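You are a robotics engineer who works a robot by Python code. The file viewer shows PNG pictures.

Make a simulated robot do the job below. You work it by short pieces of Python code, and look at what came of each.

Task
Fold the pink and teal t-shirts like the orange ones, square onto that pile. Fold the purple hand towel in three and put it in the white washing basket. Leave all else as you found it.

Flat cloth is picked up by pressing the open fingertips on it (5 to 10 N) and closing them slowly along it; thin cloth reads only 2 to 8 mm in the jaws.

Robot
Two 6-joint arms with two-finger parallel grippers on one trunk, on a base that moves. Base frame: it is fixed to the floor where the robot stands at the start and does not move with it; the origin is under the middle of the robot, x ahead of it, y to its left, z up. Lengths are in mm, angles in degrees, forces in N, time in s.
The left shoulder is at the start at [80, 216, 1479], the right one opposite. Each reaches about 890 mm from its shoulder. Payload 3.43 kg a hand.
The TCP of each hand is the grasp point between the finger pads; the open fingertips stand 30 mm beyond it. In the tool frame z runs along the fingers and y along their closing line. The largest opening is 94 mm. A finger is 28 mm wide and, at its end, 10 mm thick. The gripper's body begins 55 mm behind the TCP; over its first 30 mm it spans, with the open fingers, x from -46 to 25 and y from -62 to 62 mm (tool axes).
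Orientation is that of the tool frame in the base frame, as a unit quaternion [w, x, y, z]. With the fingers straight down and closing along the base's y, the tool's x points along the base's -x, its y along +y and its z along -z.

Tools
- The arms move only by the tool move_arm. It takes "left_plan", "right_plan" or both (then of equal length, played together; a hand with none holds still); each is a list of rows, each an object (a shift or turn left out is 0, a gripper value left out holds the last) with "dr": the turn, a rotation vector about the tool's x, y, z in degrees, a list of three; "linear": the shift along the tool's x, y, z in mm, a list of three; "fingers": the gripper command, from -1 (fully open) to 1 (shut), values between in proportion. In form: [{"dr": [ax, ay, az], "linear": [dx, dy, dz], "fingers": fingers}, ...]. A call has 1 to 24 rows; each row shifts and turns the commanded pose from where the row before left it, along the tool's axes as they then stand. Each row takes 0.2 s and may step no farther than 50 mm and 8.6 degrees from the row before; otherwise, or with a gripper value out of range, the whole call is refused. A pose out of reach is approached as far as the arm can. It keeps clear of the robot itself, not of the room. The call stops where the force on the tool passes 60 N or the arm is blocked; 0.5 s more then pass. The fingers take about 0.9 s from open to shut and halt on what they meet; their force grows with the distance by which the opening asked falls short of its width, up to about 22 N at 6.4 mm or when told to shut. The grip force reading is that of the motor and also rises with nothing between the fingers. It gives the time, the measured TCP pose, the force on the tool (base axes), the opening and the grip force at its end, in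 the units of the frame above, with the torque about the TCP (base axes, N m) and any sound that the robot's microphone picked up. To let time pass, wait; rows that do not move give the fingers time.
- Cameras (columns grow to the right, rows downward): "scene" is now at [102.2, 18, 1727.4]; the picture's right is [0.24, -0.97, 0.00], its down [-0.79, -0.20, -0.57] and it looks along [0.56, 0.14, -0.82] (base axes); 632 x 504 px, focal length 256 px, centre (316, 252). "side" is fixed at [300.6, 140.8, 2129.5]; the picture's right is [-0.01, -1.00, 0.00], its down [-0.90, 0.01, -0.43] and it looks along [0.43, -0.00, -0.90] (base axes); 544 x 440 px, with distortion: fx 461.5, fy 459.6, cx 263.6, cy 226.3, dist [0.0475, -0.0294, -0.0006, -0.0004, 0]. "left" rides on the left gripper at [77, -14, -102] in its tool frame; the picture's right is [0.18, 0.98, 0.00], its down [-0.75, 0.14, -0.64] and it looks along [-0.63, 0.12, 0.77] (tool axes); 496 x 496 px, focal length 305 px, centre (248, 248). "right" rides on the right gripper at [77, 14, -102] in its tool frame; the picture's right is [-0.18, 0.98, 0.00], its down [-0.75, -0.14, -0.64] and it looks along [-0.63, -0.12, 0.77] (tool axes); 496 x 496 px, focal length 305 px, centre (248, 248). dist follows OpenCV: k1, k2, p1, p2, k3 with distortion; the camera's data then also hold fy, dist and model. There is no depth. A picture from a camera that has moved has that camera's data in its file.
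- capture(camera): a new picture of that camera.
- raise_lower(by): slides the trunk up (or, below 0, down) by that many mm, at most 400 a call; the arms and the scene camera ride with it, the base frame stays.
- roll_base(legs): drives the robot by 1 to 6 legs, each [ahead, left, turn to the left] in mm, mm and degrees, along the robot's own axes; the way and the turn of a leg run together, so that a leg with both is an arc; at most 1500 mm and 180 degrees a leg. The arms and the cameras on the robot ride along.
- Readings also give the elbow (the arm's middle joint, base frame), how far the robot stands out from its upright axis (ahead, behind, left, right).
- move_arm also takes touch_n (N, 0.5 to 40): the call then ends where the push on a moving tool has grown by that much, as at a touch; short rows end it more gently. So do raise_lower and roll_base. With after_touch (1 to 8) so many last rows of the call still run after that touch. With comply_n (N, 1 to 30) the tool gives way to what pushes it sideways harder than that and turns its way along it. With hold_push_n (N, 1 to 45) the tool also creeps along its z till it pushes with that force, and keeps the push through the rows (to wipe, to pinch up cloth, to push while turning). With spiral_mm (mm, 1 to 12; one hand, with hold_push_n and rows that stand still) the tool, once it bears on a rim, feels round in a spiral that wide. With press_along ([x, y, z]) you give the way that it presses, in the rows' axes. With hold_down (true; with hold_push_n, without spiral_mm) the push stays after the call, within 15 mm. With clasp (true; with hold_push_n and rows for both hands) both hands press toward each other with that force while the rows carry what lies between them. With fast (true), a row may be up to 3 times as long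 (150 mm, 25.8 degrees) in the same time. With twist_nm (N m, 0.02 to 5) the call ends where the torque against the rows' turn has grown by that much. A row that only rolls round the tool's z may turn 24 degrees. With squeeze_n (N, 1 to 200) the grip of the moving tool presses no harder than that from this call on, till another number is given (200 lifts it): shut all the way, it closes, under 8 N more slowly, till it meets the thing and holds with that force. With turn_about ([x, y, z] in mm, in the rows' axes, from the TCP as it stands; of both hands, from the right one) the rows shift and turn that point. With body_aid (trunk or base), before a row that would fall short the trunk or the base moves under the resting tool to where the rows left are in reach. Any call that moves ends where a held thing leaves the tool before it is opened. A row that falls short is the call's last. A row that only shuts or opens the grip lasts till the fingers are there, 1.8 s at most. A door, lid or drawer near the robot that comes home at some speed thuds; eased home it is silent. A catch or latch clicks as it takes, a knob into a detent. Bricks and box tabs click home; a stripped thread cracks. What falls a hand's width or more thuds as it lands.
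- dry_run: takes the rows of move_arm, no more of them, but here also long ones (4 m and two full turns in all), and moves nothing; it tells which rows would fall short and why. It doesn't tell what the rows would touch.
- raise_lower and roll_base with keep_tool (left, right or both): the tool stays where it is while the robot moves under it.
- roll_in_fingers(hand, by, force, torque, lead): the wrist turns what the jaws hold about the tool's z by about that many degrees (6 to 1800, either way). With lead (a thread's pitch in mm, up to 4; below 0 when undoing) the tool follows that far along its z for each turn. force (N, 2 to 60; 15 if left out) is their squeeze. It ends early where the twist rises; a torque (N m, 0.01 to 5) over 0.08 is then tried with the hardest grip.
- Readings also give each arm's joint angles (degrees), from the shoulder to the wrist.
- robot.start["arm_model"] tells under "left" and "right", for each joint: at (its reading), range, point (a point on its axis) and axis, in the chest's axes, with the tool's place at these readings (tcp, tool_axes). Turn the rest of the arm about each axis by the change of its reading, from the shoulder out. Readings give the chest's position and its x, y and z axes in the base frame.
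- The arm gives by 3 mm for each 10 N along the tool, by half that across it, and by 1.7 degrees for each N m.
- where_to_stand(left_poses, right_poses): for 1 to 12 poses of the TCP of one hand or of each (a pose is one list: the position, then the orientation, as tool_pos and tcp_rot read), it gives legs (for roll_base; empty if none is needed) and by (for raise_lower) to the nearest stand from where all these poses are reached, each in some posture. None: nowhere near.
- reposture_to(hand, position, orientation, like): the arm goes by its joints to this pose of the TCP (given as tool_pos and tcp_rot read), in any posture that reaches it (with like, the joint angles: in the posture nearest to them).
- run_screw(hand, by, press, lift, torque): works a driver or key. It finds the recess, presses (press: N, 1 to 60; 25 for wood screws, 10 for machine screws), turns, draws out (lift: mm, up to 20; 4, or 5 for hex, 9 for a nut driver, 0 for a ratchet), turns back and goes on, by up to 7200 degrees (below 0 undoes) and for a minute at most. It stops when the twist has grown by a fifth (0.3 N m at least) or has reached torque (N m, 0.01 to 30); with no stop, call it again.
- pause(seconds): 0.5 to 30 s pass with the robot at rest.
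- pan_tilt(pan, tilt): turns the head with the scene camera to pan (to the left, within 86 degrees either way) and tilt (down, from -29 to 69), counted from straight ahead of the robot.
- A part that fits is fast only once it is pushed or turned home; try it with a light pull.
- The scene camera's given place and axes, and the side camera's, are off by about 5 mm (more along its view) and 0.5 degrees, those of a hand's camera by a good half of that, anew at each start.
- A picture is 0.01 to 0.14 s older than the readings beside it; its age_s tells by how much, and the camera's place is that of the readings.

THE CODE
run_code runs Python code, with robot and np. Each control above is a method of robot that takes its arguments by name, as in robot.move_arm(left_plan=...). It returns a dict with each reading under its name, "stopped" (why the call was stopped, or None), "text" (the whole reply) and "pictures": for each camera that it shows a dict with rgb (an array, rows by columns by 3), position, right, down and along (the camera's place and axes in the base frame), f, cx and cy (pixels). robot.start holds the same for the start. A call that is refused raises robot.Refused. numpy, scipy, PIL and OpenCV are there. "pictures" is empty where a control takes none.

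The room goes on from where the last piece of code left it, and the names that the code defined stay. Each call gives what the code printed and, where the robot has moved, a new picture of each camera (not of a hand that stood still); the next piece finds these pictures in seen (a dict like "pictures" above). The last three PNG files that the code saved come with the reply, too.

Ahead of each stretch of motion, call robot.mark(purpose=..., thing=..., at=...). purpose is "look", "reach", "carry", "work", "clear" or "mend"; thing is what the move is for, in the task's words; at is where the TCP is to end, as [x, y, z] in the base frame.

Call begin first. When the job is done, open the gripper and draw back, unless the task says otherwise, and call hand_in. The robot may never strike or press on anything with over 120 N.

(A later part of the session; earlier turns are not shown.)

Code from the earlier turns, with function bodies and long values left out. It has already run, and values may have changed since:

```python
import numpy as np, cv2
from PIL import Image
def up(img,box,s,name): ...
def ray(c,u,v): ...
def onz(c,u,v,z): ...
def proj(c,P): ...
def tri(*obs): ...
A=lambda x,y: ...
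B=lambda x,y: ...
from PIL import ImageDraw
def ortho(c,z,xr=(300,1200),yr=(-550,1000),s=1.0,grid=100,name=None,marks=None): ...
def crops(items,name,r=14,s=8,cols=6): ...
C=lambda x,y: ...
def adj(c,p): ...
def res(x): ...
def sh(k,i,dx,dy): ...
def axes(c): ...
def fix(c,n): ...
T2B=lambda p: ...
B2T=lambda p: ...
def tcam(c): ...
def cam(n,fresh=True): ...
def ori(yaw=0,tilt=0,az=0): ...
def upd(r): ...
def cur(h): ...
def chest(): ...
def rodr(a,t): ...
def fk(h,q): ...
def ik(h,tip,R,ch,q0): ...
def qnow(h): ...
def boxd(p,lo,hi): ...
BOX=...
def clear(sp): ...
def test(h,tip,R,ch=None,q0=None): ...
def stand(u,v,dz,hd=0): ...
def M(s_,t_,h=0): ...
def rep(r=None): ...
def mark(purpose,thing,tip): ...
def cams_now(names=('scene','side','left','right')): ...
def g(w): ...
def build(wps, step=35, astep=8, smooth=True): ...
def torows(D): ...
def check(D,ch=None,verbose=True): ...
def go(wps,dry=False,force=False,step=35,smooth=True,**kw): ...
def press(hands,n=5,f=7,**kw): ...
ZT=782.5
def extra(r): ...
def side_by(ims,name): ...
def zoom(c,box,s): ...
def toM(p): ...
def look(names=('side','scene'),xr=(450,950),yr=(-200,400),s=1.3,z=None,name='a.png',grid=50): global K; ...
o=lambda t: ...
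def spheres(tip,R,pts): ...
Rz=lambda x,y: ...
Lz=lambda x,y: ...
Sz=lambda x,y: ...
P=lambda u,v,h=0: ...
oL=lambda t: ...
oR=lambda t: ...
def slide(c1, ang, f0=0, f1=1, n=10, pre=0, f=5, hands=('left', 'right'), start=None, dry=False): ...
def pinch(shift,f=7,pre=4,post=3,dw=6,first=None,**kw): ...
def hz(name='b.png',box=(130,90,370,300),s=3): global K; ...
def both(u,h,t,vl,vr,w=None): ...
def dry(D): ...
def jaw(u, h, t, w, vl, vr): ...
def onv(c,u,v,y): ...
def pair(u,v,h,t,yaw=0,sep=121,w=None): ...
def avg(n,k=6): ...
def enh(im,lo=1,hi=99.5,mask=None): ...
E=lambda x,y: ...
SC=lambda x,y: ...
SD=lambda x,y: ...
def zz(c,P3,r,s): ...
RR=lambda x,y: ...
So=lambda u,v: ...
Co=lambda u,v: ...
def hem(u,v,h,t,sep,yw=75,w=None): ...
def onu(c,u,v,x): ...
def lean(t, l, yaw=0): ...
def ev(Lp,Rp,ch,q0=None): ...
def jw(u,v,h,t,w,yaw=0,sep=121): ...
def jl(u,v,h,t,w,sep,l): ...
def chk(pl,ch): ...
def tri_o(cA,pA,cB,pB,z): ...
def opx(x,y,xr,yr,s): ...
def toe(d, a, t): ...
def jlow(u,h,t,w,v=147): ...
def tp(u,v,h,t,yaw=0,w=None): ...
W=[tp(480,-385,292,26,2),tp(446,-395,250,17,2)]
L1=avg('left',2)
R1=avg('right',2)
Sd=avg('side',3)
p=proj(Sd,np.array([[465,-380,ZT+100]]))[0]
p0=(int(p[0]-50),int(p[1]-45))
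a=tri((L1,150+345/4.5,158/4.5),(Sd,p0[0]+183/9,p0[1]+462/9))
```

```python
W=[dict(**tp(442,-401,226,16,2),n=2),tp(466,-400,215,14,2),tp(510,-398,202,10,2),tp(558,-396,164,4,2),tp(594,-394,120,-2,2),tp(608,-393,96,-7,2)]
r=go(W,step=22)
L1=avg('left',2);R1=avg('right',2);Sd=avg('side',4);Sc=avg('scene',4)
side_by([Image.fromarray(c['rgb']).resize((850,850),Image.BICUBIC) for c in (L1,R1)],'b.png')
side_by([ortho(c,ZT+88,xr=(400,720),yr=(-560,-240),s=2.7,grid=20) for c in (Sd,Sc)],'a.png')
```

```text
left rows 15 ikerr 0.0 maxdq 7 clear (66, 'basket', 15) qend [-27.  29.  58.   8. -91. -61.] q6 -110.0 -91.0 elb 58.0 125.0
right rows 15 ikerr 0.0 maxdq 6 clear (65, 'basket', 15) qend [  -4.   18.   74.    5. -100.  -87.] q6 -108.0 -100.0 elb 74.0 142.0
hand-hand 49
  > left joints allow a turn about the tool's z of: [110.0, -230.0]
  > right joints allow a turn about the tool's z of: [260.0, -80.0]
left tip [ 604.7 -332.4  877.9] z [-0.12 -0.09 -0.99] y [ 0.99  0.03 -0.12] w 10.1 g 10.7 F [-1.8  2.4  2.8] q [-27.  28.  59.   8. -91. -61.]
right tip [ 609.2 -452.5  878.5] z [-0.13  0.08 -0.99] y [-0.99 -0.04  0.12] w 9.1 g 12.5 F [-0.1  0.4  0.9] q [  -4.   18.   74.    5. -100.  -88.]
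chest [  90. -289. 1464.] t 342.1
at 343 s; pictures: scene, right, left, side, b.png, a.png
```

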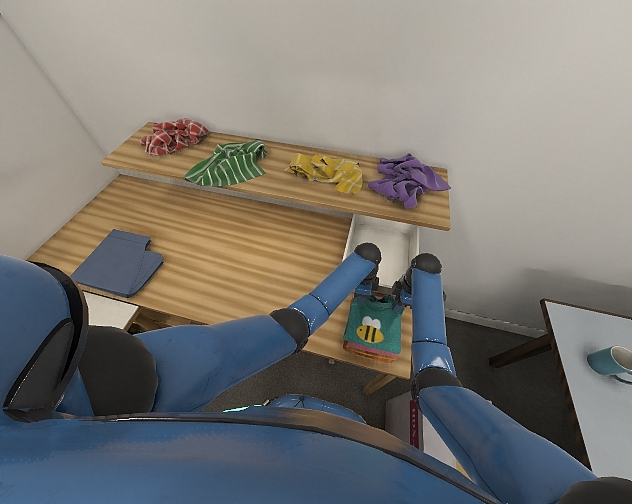

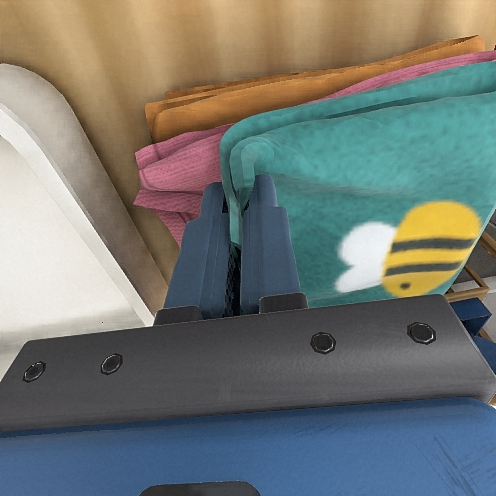

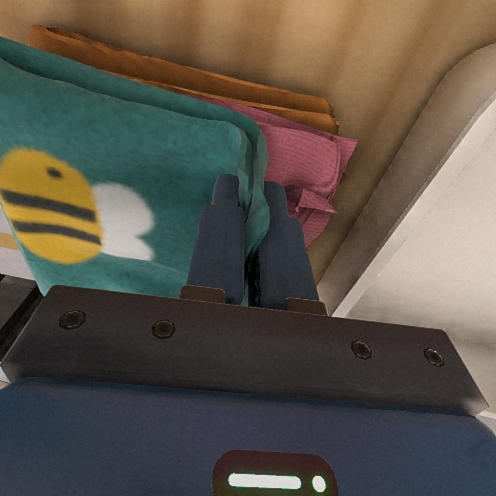

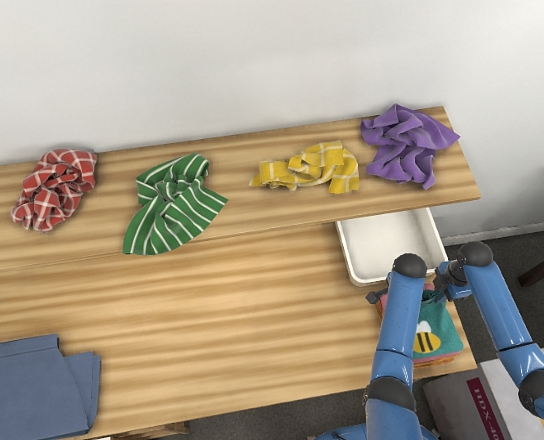

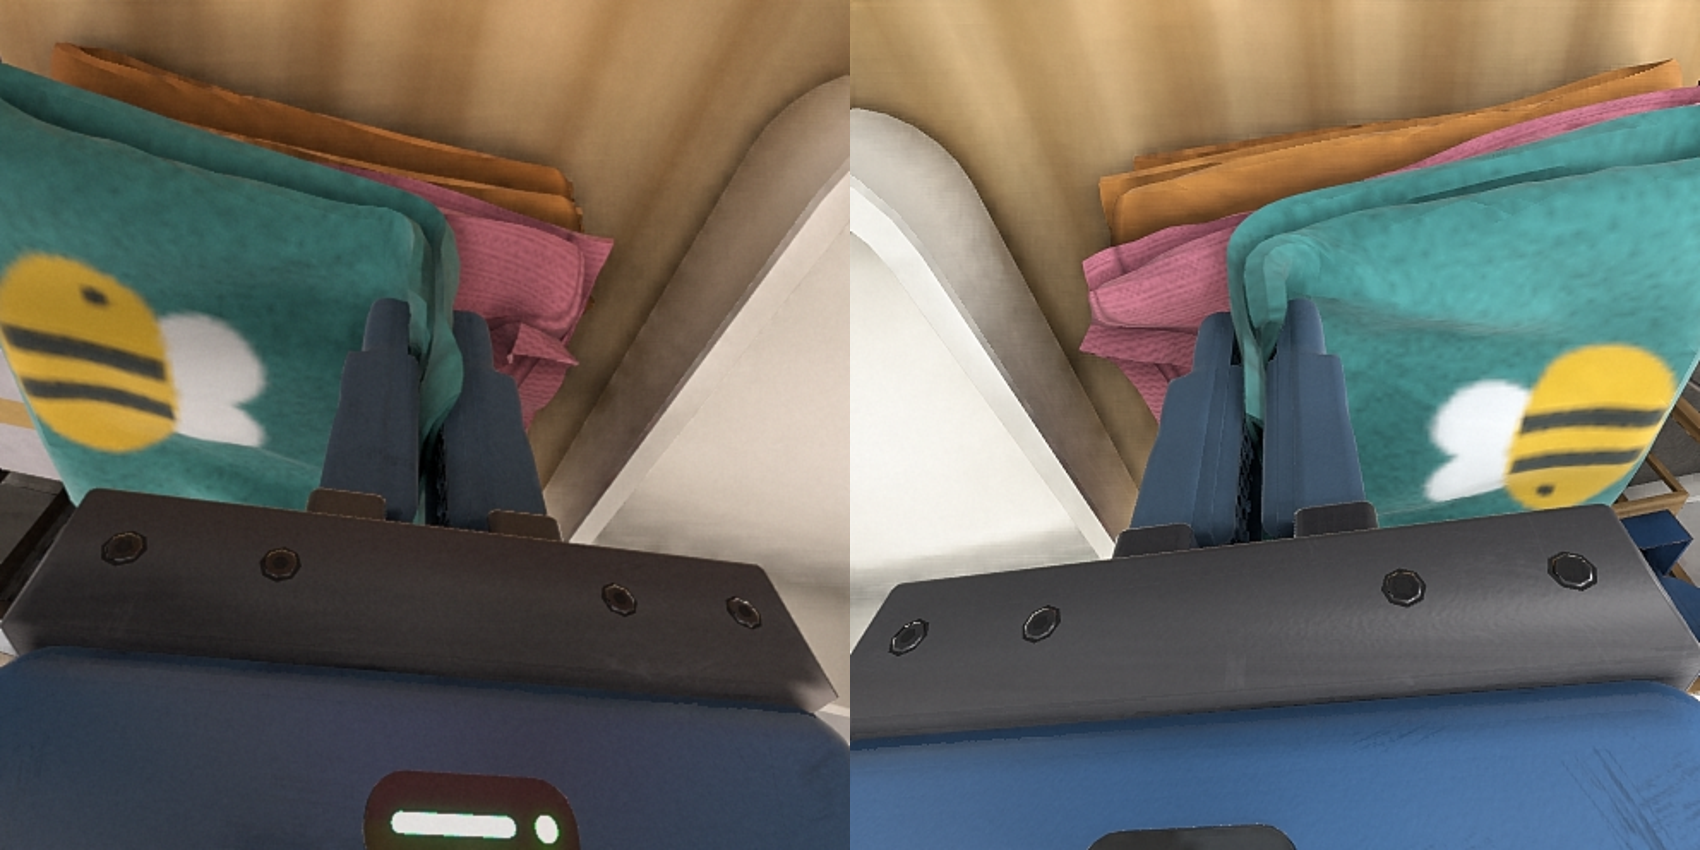

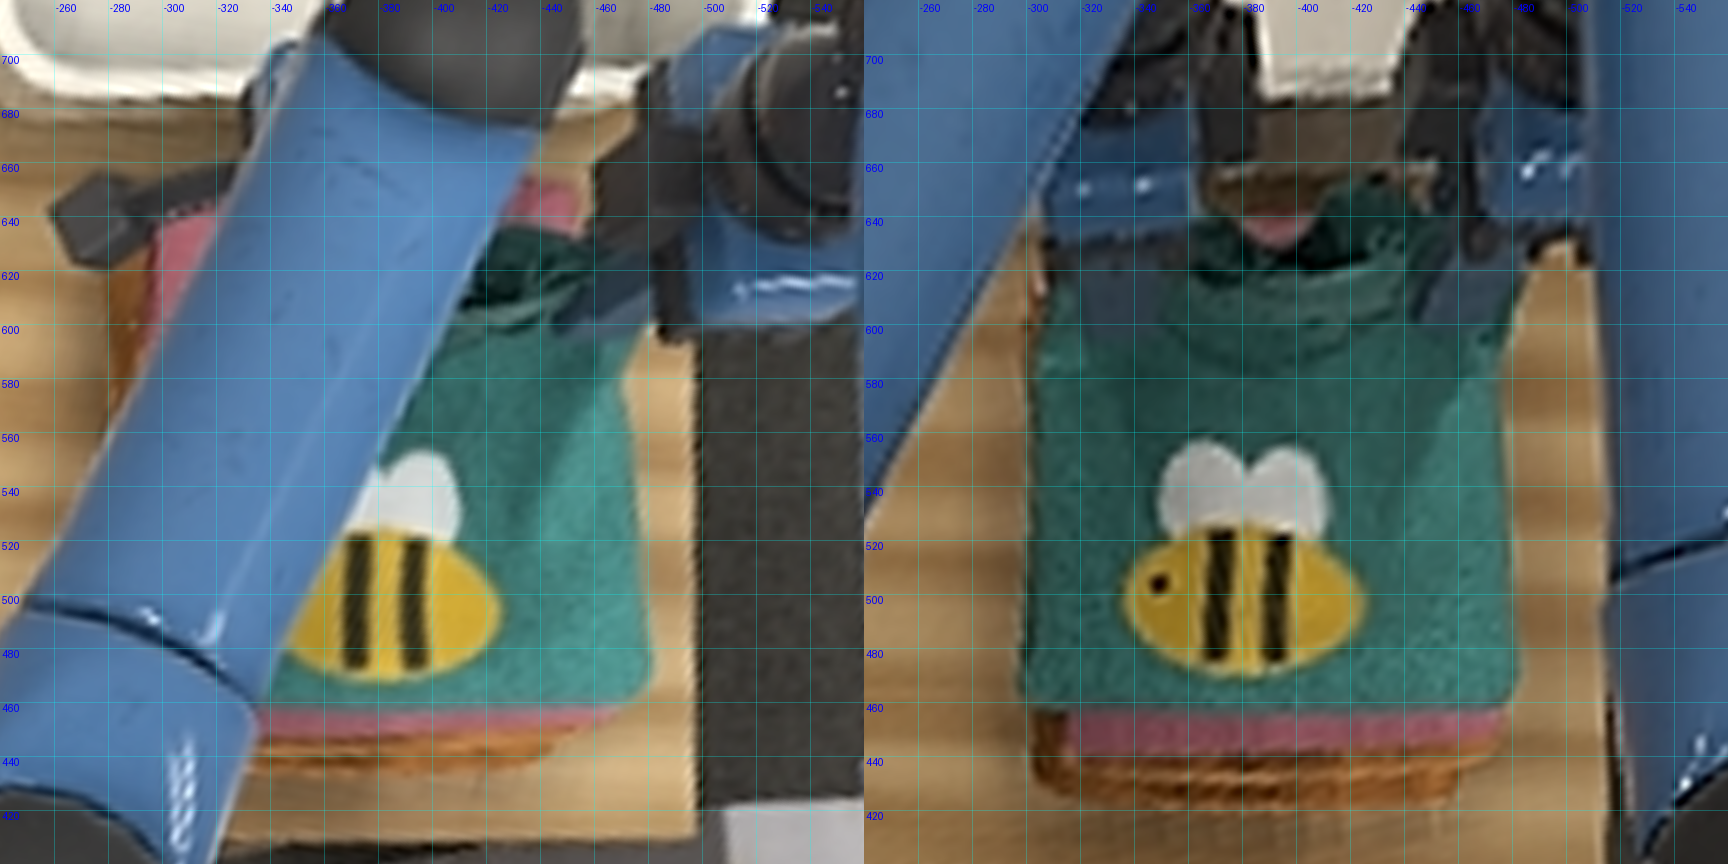

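```python
W=[dict(**tp(611,-396,95,-7,2,0),n=1),dict(**tp(614,-396,96,-6,2,30),n=2),dict(**tp(628,-396,100,-3,2,36),n=2),dict(**tp(640,-396,106,0,2,36),n=2),dict(**tp(636,-396,160,8,2,36),n=3)]
mark('clear','teal t-shirt',P(636,-396,160))
r=go(W)
L1=avg('left',3);R1=avg('right',3);Sd=avg('side',4);Sc=avg('scene',4)
side_by([Image.fromarray(c['rgb']).resize((850,850),Image.BICUBIC) for c in (L1,R1)],'b.png')
side_by([ortho(c,ZT+88,xr=(400,720),yr=(-560,-240),s=2.7,grid=20) for c in (Sd,Sc)],'a.png')
```

```text
left rows 10 ikerr 0.0 maxdq 7 clear (64, 'basket', 1) qend [-30.  23.  79.   0. -92. -59.] q6 -92.0 -86.0 elb 56.0 79.0
right rows 10 ikerr 0.0 maxdq 7 clear (64, 'basket', 1) qend [ -3.  13.  93.   5. -98. -88.] q6 -100.0 -94.0 elb 73.0 93.0
hand-hand 49
  > left joints allow a turn about the tool's z of: [110.0, -230.0]
  > right joints allow a turn about the tool's z of: [260.0, -80.0]
left tip [ 633.8 -336.   942.3] z [ 0.14 -0.08 -0.99] y [0.99 0.04 0.14] w 35.7 g 0.0 F [-0.9  0.2  2.3] q [-30.  23.  79.   0. -92. -59.]
right tip [ 637.9 -456.5  941.6] z [ 0.13  0.09 -0.99] y [-0.99 -0.04 -0.14] w 36.0 g 0.0 F [-0.9  1.6  0.6] q [ -3.  13.  93.   5. -98. -88.]
chest [  91. -289. 1464.] t 346.3
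at 346 s; pictures: scene, right, left, side, b.png, a.png
```

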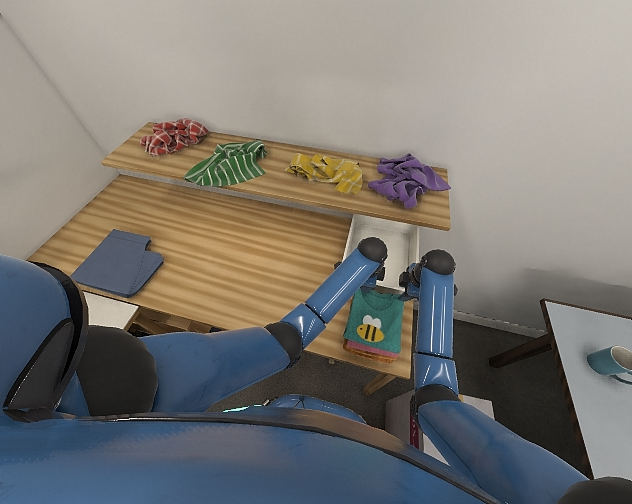

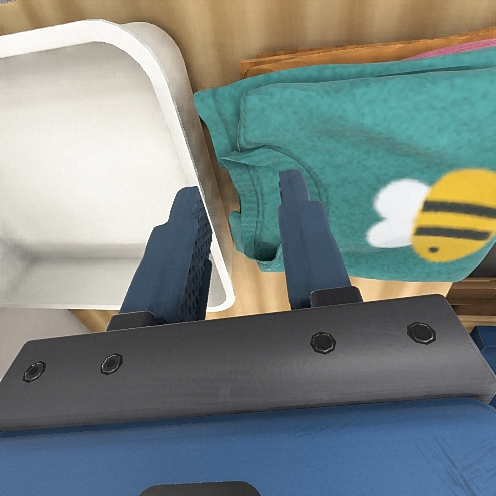

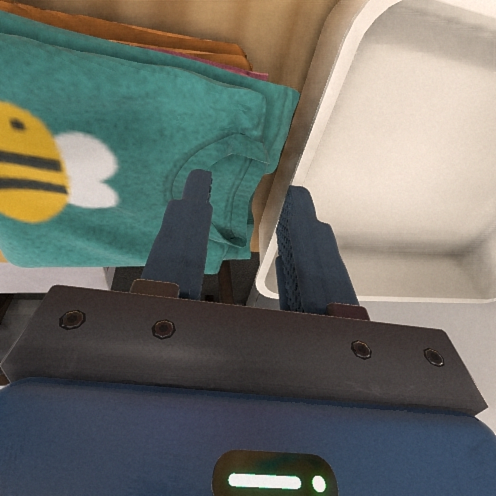

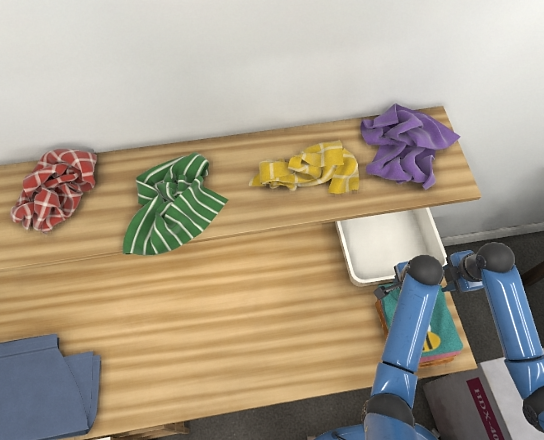

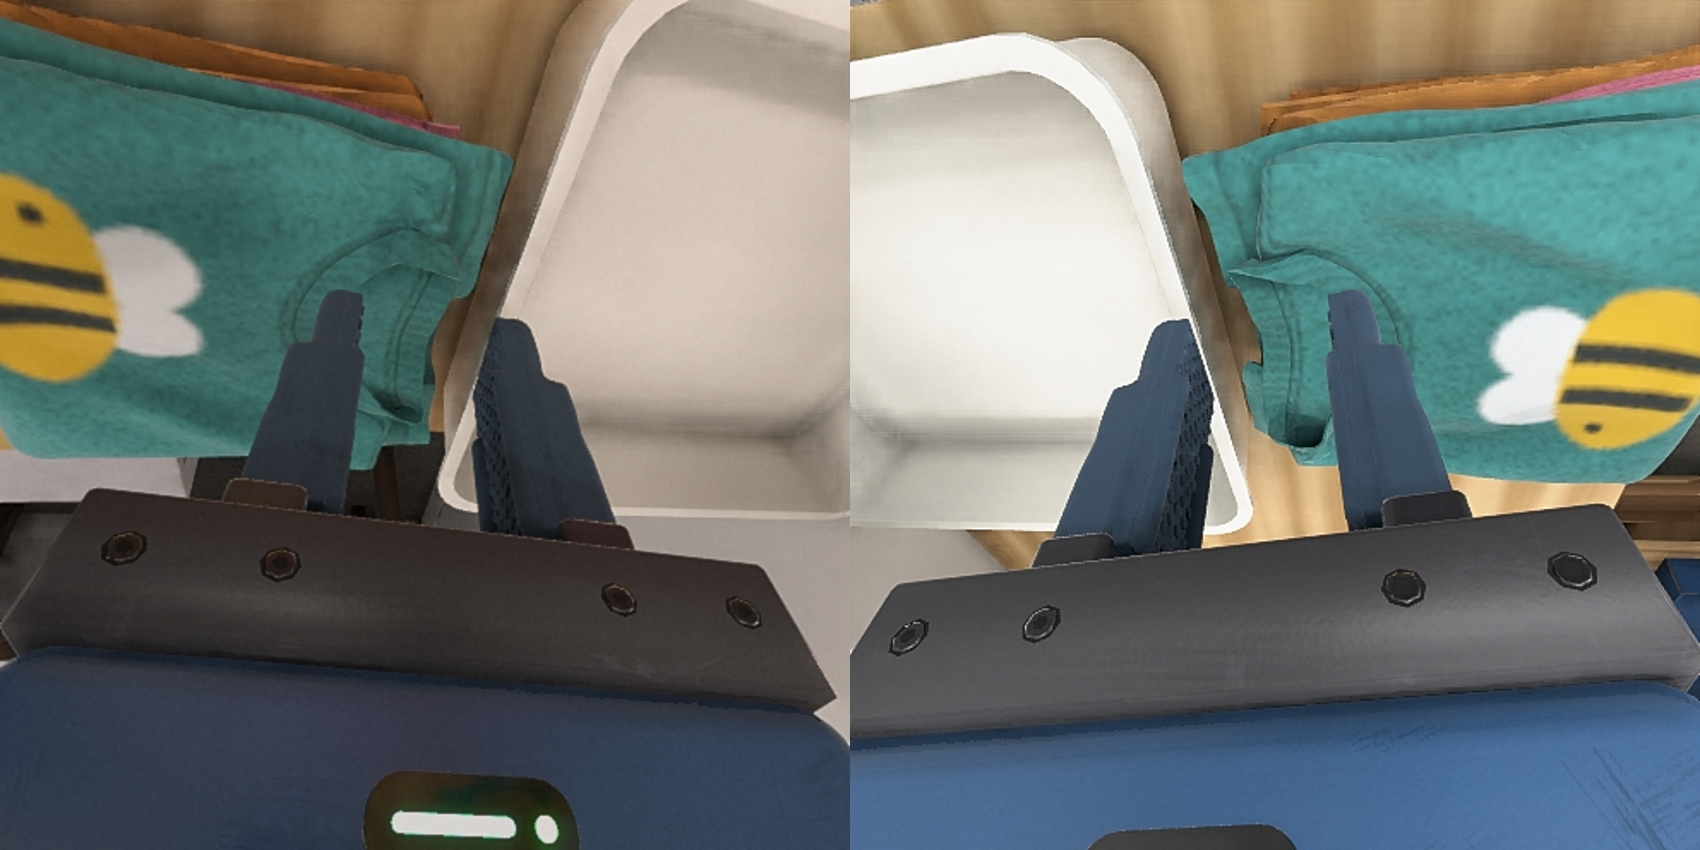

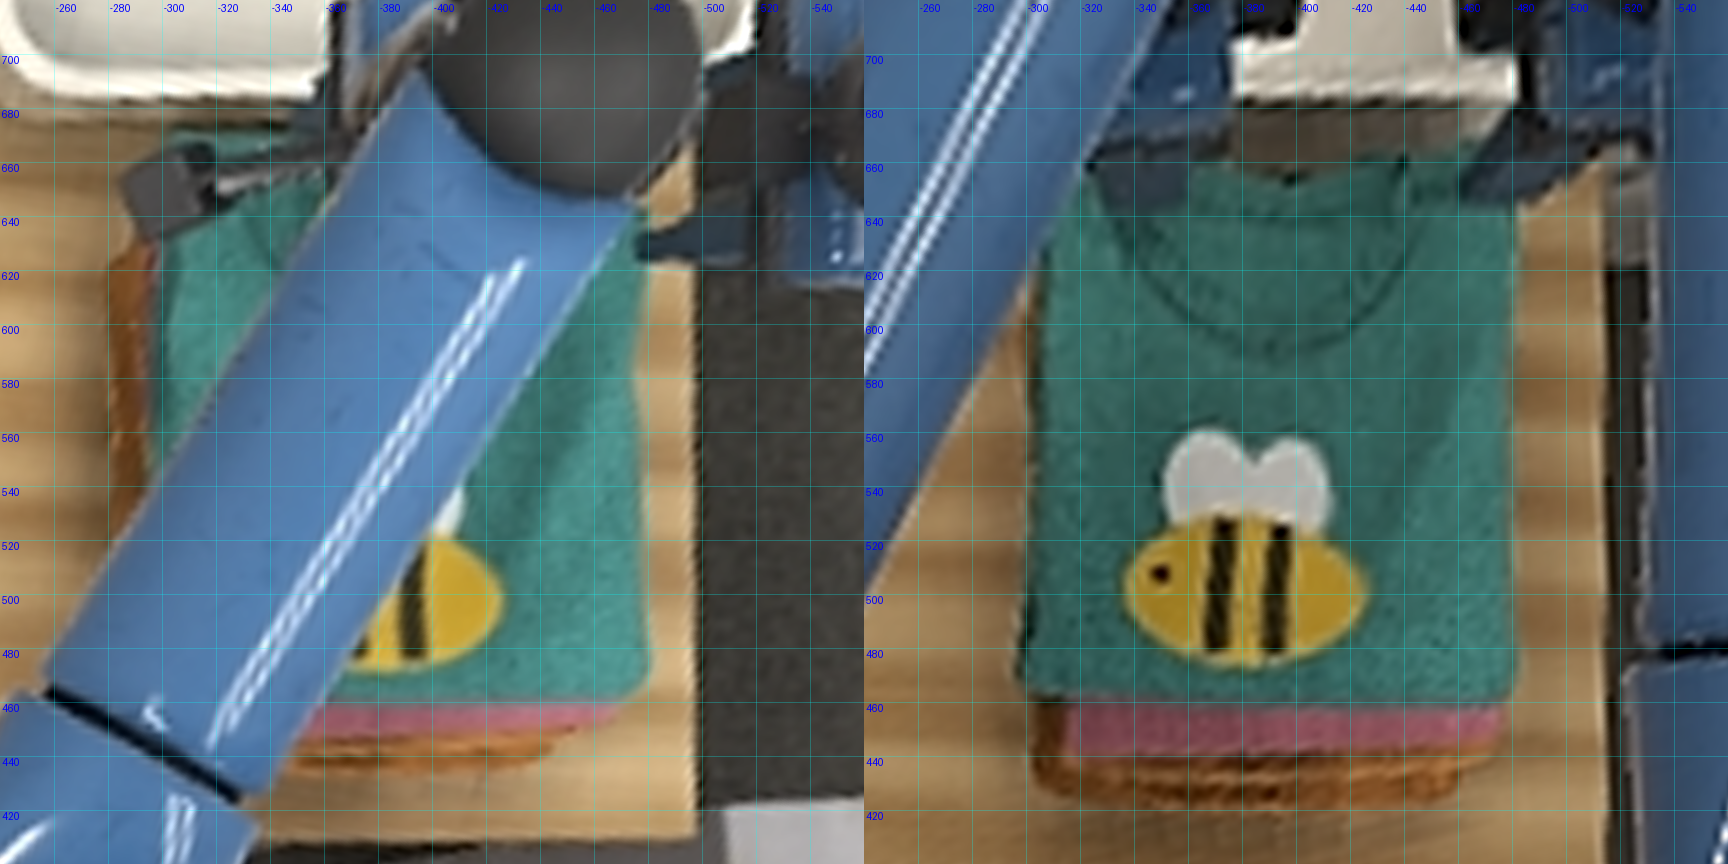

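```python
ScP=avg('scene',16);SdP=avg('side',16)
def gam(im,g_=0.7,k=1.25):
    a=np.asarray(im).astype(float)/255;return Image.fromarray((np.clip(a*k,0,1)**g_*255).astype(np.uint8))
side_by([zoom(SdP,(352,95,468,200),8),zoom(ScP,(360,140,460,220),9)],'a.png')
side_by([ortho(c,1150,xr=(780,1100),yr=(-580,-240),s=2.6,grid=20) for c in (SdP,ScP)],'b.png')
```

```text
at 346 s; pictures: a.png, b.png
```

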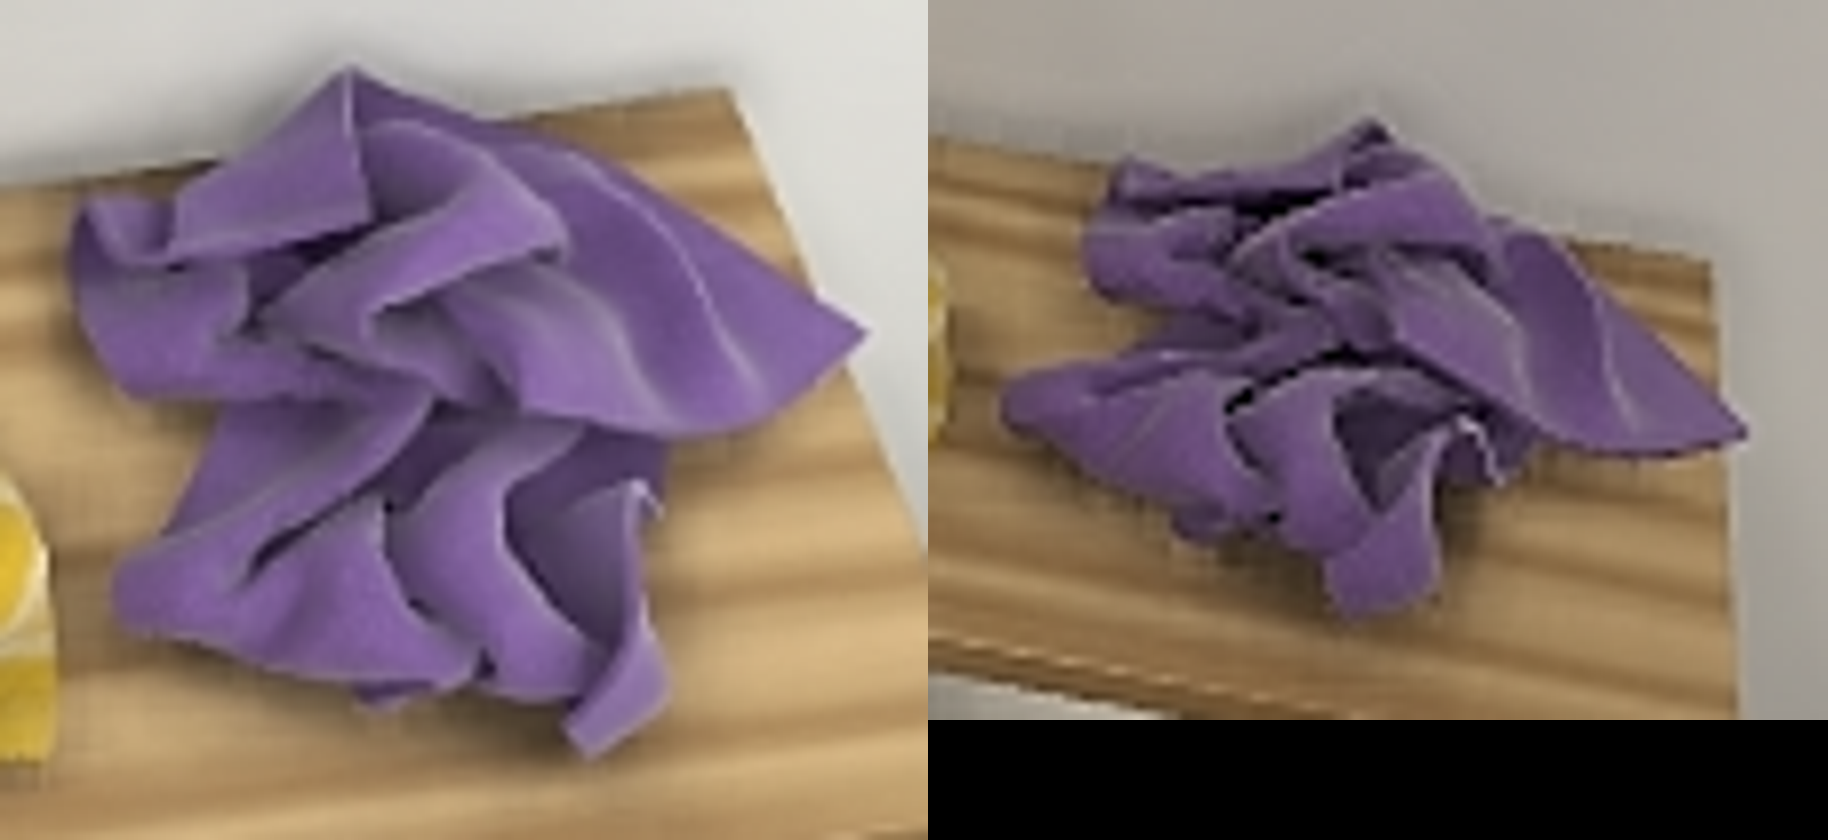

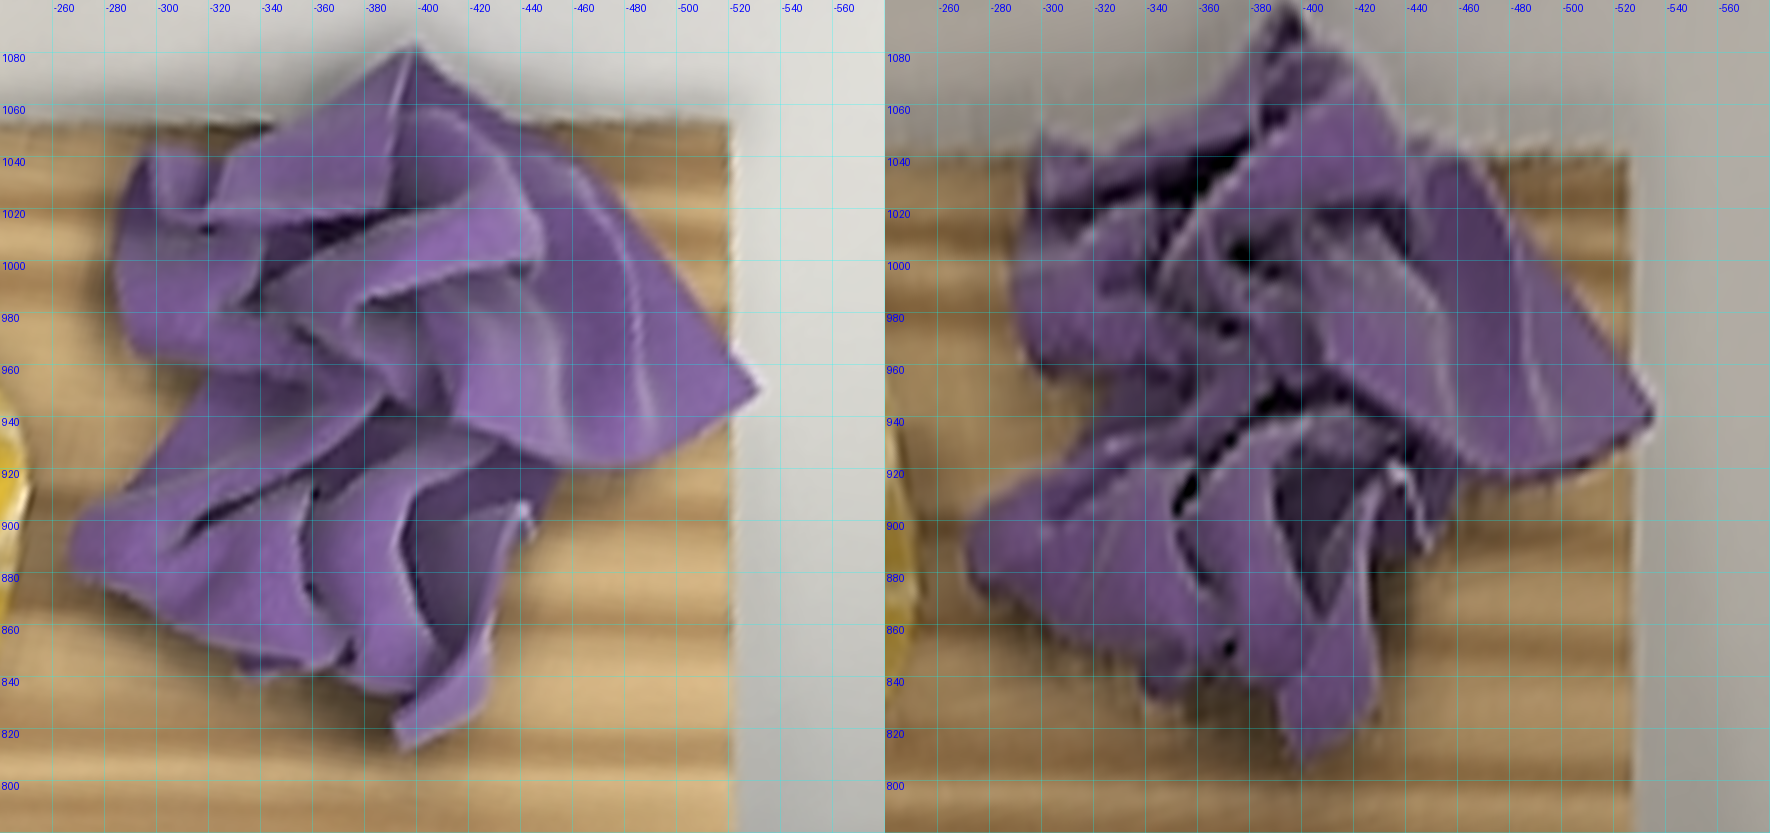

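```python
for nm,a,b in [('A',(868,331),(1748,433)),('peak',(352,68),(1375,120)),('near',(590,757),(1345,615)),('B?',(370,220),(1338,190)),('bulge',(690,438),(1610,457))]:
    p,e=tri((SdP,352+a[0]/8,95+a[1]/8),(ScP,360+(b[0]-928)/9,140+b[1]/9));print(nm,p.round(),e)
print(onz(SdP,352+732/8,95+90/8,1135).round(),onz(ScP,360+(1712-928)/9,140+262/9,1135).round(),BOX)
W=[dict(left=(P(610,-290,215),ori(-80,25,0),40),right=(P(650,-480,270),ori(80,22,10),36)),
   dict(left=(P(580,-200,260),ori(-70,45,0),46),right=(P(720,-515,410),ori(62,34,25),36)),
   dict(left=(P(570,-140,280),ori(-60,55,0),50),right=(P(870,-520,450),ori(45,30,45),34))]
D=go(W,dry=True);dry(D)
```

```text
A [ 959. -544. 1134.] [0.7, 0.7]
peak [1066. -392. 1168.] [0.9, 0.9]
near [ 816. -402. 1141.] [1.3, 1.3]
B? [ 999. -377. 1179.] [2.5, 2.5]
bulge [ 941. -491. 1120.] [9.3, 9.3]
[1061. -531. 1135.] [1060. -535. 1135.] {'shelf': ([781, -537, 1110], [1070, 1100, 1137]), 'table': ([415, -537, 750], [1070, 1100, 782.5]), 'wall': ([1065, -2000, 0], [1200, 2000, 2500]), 'basket': ([682, -522, 782.5], [1042, -230, 883.5]), 'green': ([758, 150, 1120], [800, 345, 1150])}
left rows 14 ikerr 0.0 maxdq 8 clear (94, 'shelf', 0) qend [-18. -20. 132. -17. -60. -41.] q6 -94.0 -60.0 elb 78.0 132.0
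right rows 14 ikerr 0.0 maxdq 16 clear (87, 'shelf', 1) qend [   9.   59.   61.   24. -100.  -45.] q6 -112.0 -98.0 elb 61.0 117.0
hand-hand 50
every row is in reach
at 346 s; pictures: scene, side
```

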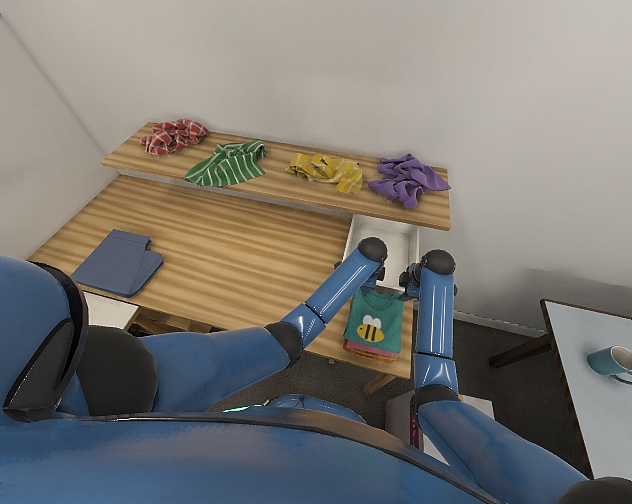

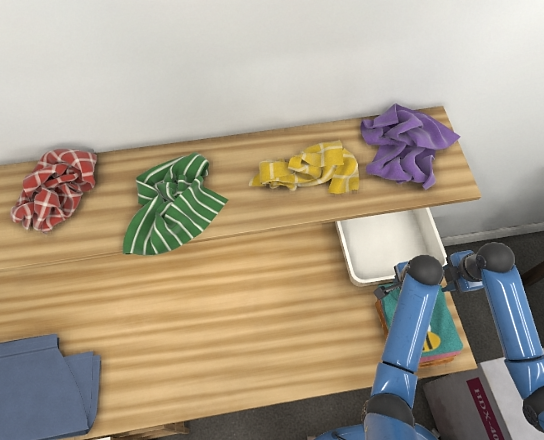

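```python
mark('reach','purple hand towel',P(962,-512,357))
r=go(W)
r=upd(robot.roll_base(legs=[[65,3,0]]));extra(r);rep(r)
R1=avg('right',6);ScP=avg('scene',8);Sd=avg('side',4)
Image.fromarray(R1['rgb']).resize((1100,1100),Image.BICUBIC).save('a.png')
side_by([ortho(R1,1138,xr=(860,1080),yr=(-600,-380),s=4,grid=20),ortho(ScP,1138,xr=(780,1100),yr=(-580,-240),s=2.75,grid=20)],'b.png')
```

```text
left rows 14 ikerr 0.0 maxdq 8 clear (94, 'shelf', 0) qend [-18. -20. 132. -17. -60. -41.] q6 -94.0 -60.0 elb 78.0 132.0
right rows 14 ikerr 0.0 maxdq 16 clear (87, 'shelf', 1) qend [   9.   59.   61.   24. -100.  -45.] q6 -112.0 -98.0 elb 61.0 117.0
hand-hand 50
  > left joints allow a turn about the tool's z of: [130.0, -210.0]
  > right joints allow a turn about the tool's z of: [210.0, -120.0]
left tip [ 570.3 -140.  1062.3] z [ 0.82 -0.   -0.57] y [0.5  0.5  0.71] w 49.7 g 0.1 F [-2.   0.1  2.6] q [-18. -20. 132. -17. -60. -41.]
right tip [ 870.  -520.2 1232.8] z [ 0.35  0.35 -0.87] y [-0.71  0.71  0.  ] w 33.2 g 0.0 F [-1.8 -0.1  0.6] q [   9.   59.   61.   24. -101.  -46.]
chest [  92. -289. 1464.] t 349.5
left tip [ 636.1 -137.6 1062.2] z [ 0.82 -0.   -0.57] y [0.5  0.5  0.71] w 49.7 g 0.1 F [-1.   1.9  0.4] q [-18. -20. 132. -17. -60. -41.]
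right tip [ 935.7 -518.2 1231.1] z [ 0.35  0.35 -0.87] y [-0.71  0.71 -0.  ] w 33.2 g 0.1 F [-0.5 -0.1  2.4] q [   9.   59.   62.   24. -100.  -46.]
chest [ 158. -286. 1464.] t 351.3
at 351 s; pictures: scene, right, left, side, a.png, b.png
```

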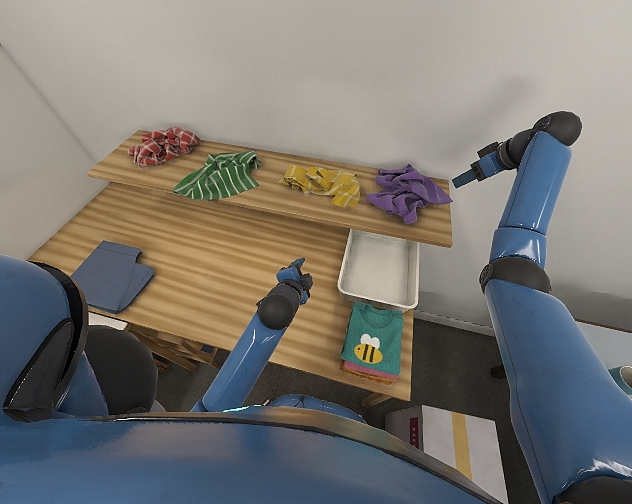

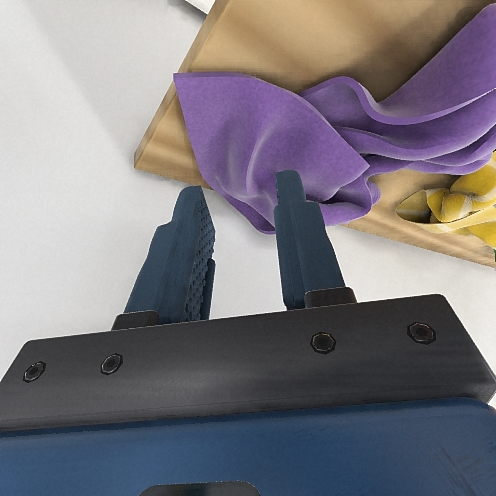

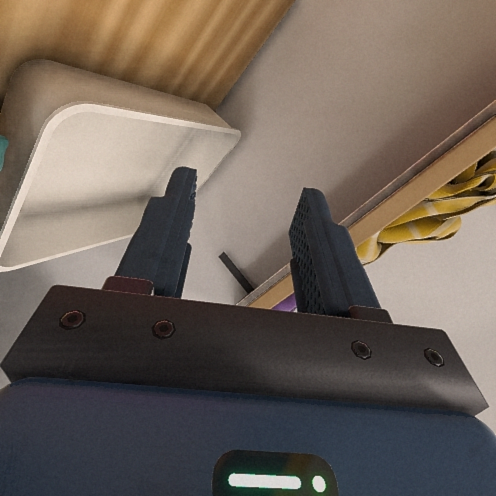

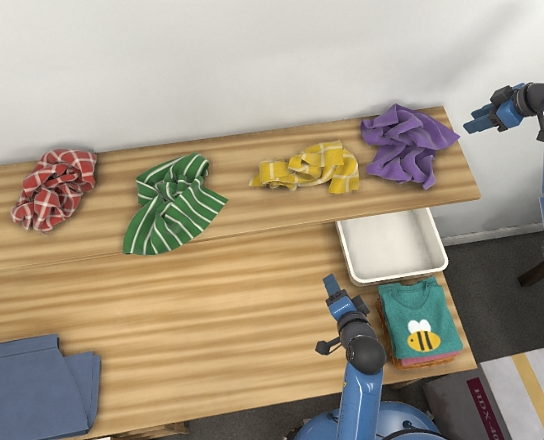

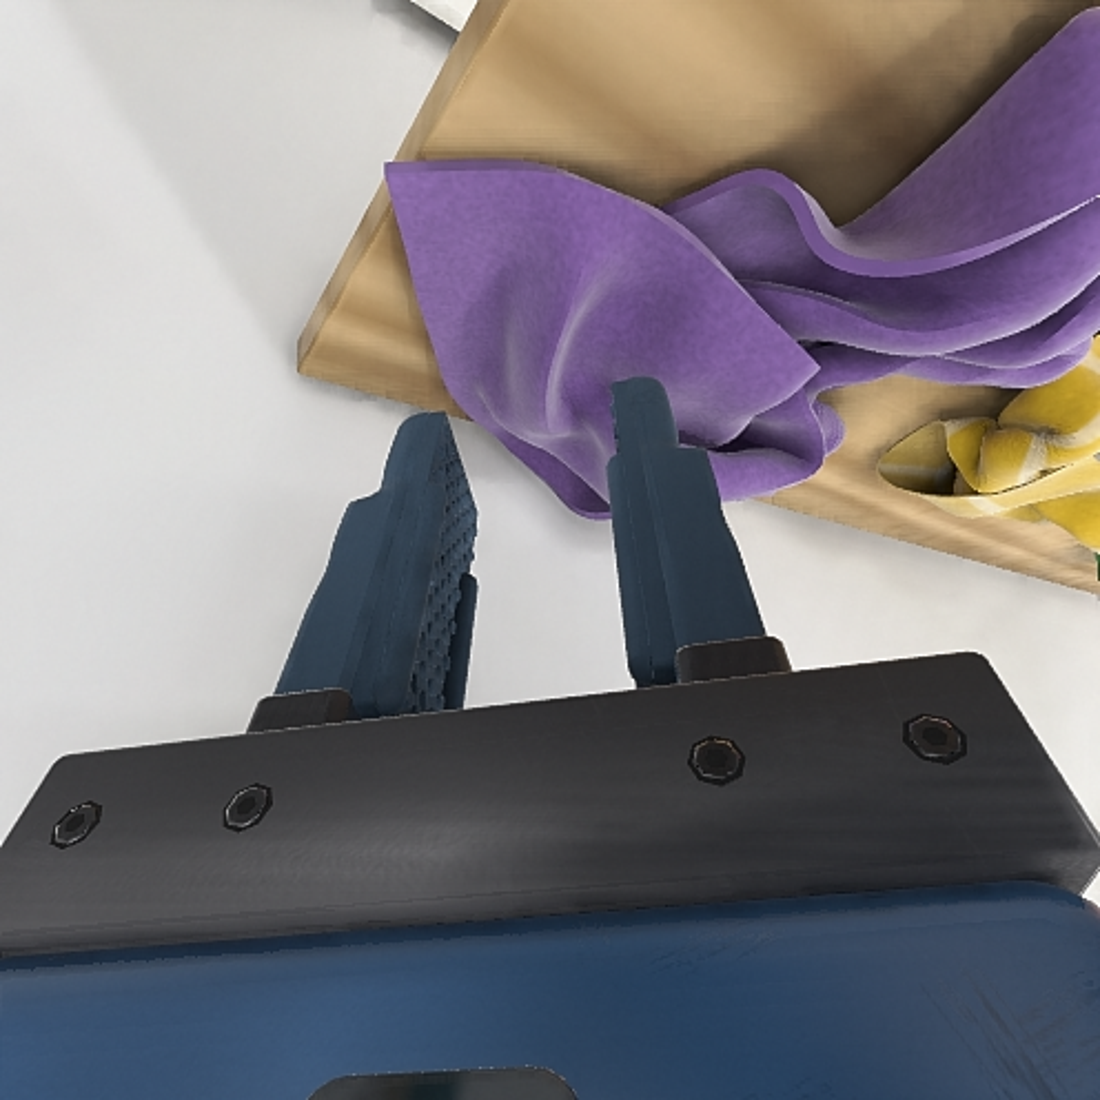

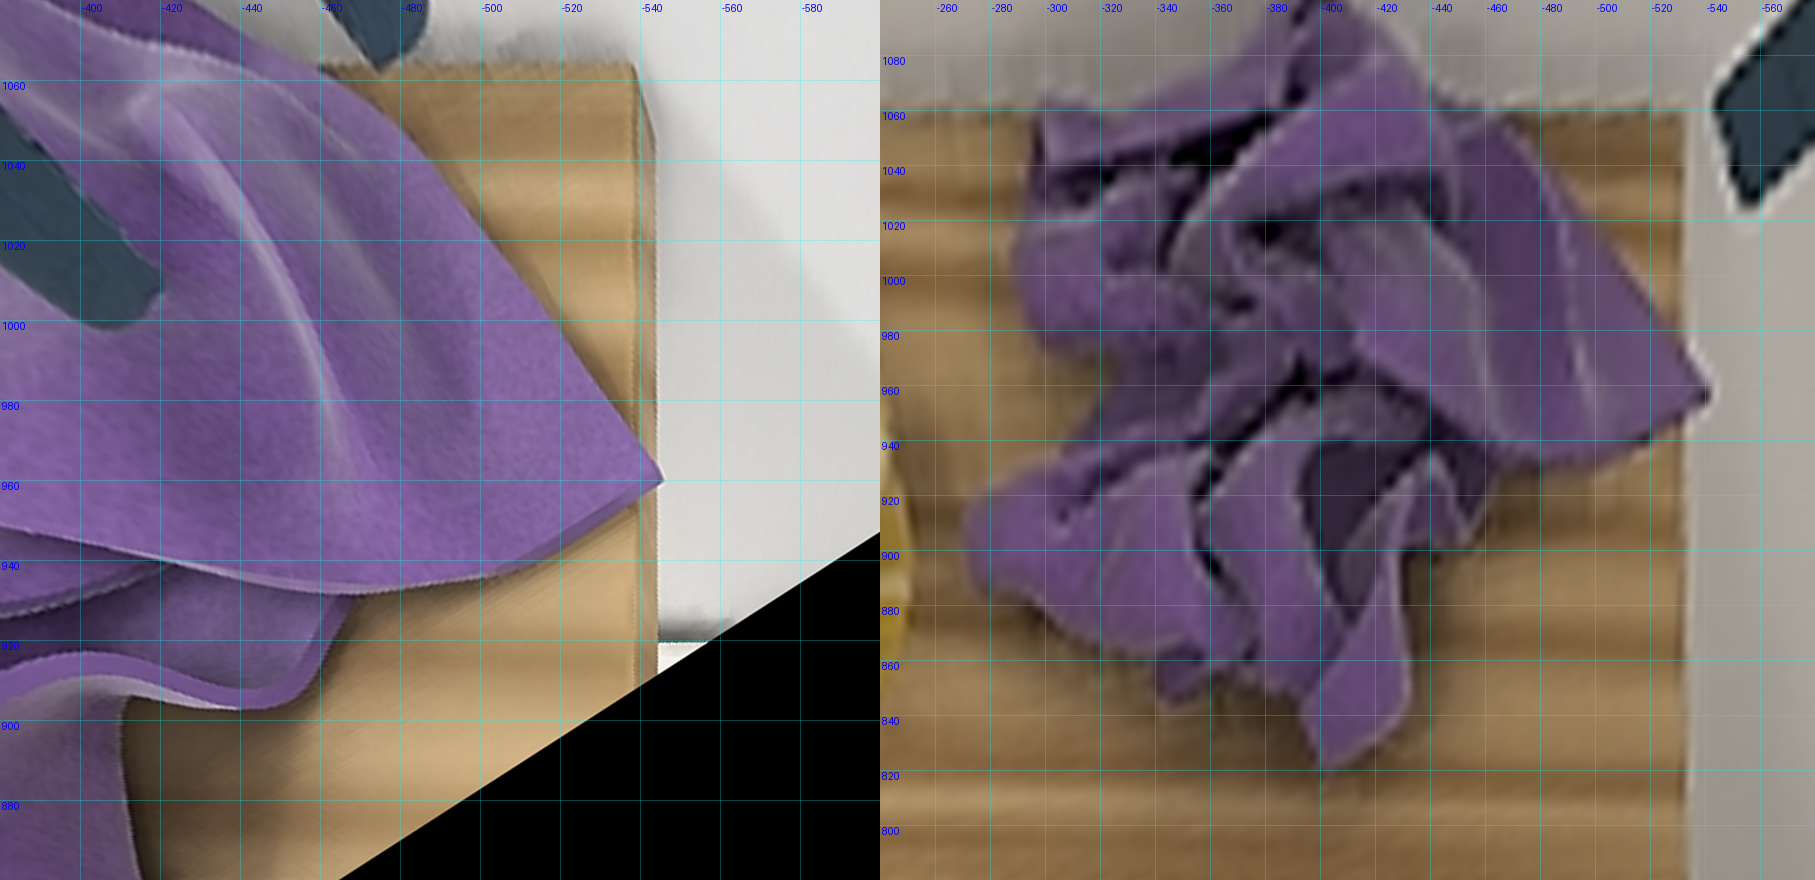

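```python
RA=ori(40,24,40)
print(test('right',np.array([971,-506,1143.]),RA))
W=[dict(right=(np.array([962,-510,1185.]),ori(42,26,42),36),n=2),dict(right=(np.array([971,-506,1155.]),RA,36),n=2)]
D=go(W+[dict(right=(np.array([971,-506,1140.]),RA,36),n=1),dict(right=(np.array([961,-494,1140.]),RA,36),n=1)],dry=True);txt=robot.dry_run(**{h+'_plan':v for h,v in torows(D).items()})['text'];print(txt)
if 'every row' in txt:
    r=go(W)
    R1=avg('right',4)
    im=ortho(R1,1138,xr=(900,1040),yr=(-570,-430),s=6,grid=10)
    p,R=cur('right');d=ImageDraw.Draw(im)
    for sg in(-1,1):
        pts=[p+R.apply([x,sg*y,0]) for x,y in((14,18),(14,28),(-14,28),(-14,18))]
        d.polygon([((-430-q[1])*6,(1040-q[0])*6) for q in pts],outline=(255,0,0))
    im.save('a.png')
```

```text
(array([  6.,  65.,  35.,  17., -82., -45.]), np.float64(0.0), (57, 'wall'))
right rows 6 ikerr 0.0 maxdq 8 clear (57, 'wall', 4) qend [  5.  61.  43.  17. -86. -43.] q6 -100.0 -82.0 elb 34.0 61.0
hand-hand 333
every row is in reach
right rows 4 ikerr 0.0 maxdq 8 clear (57, 'wall', 4) qend [  6.  65.  36.  17. -84. -45.] q6 -100.0 -84.0 elb 36.0 61.0
hand-hand 349
  > right joints allow a turn about the tool's z of: [210.0, -120.0]
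left tip [ 634.6 -137.5 1062.8] z [ 0.82 -0.   -0.57] y [0.5  0.5  0.71] w 49.7 g 0.1 F [-1.1  2.4  1.2] q [-18. -20. 132. -17. -60. -41.]
right tip [ 968.8 -506.1 1155.9] z [ 0.31  0.26 -0.91] y [-0.65  0.76 -0.  ] w 36.0 g 0.1 F [ 0.2 -0.3  1.7] q [  6.  65.  37.  17. -85. -45.]
chest [ 156. -285. 1464.] t 352.7
at 353 s; pictures: scene, right, side, a.png
```

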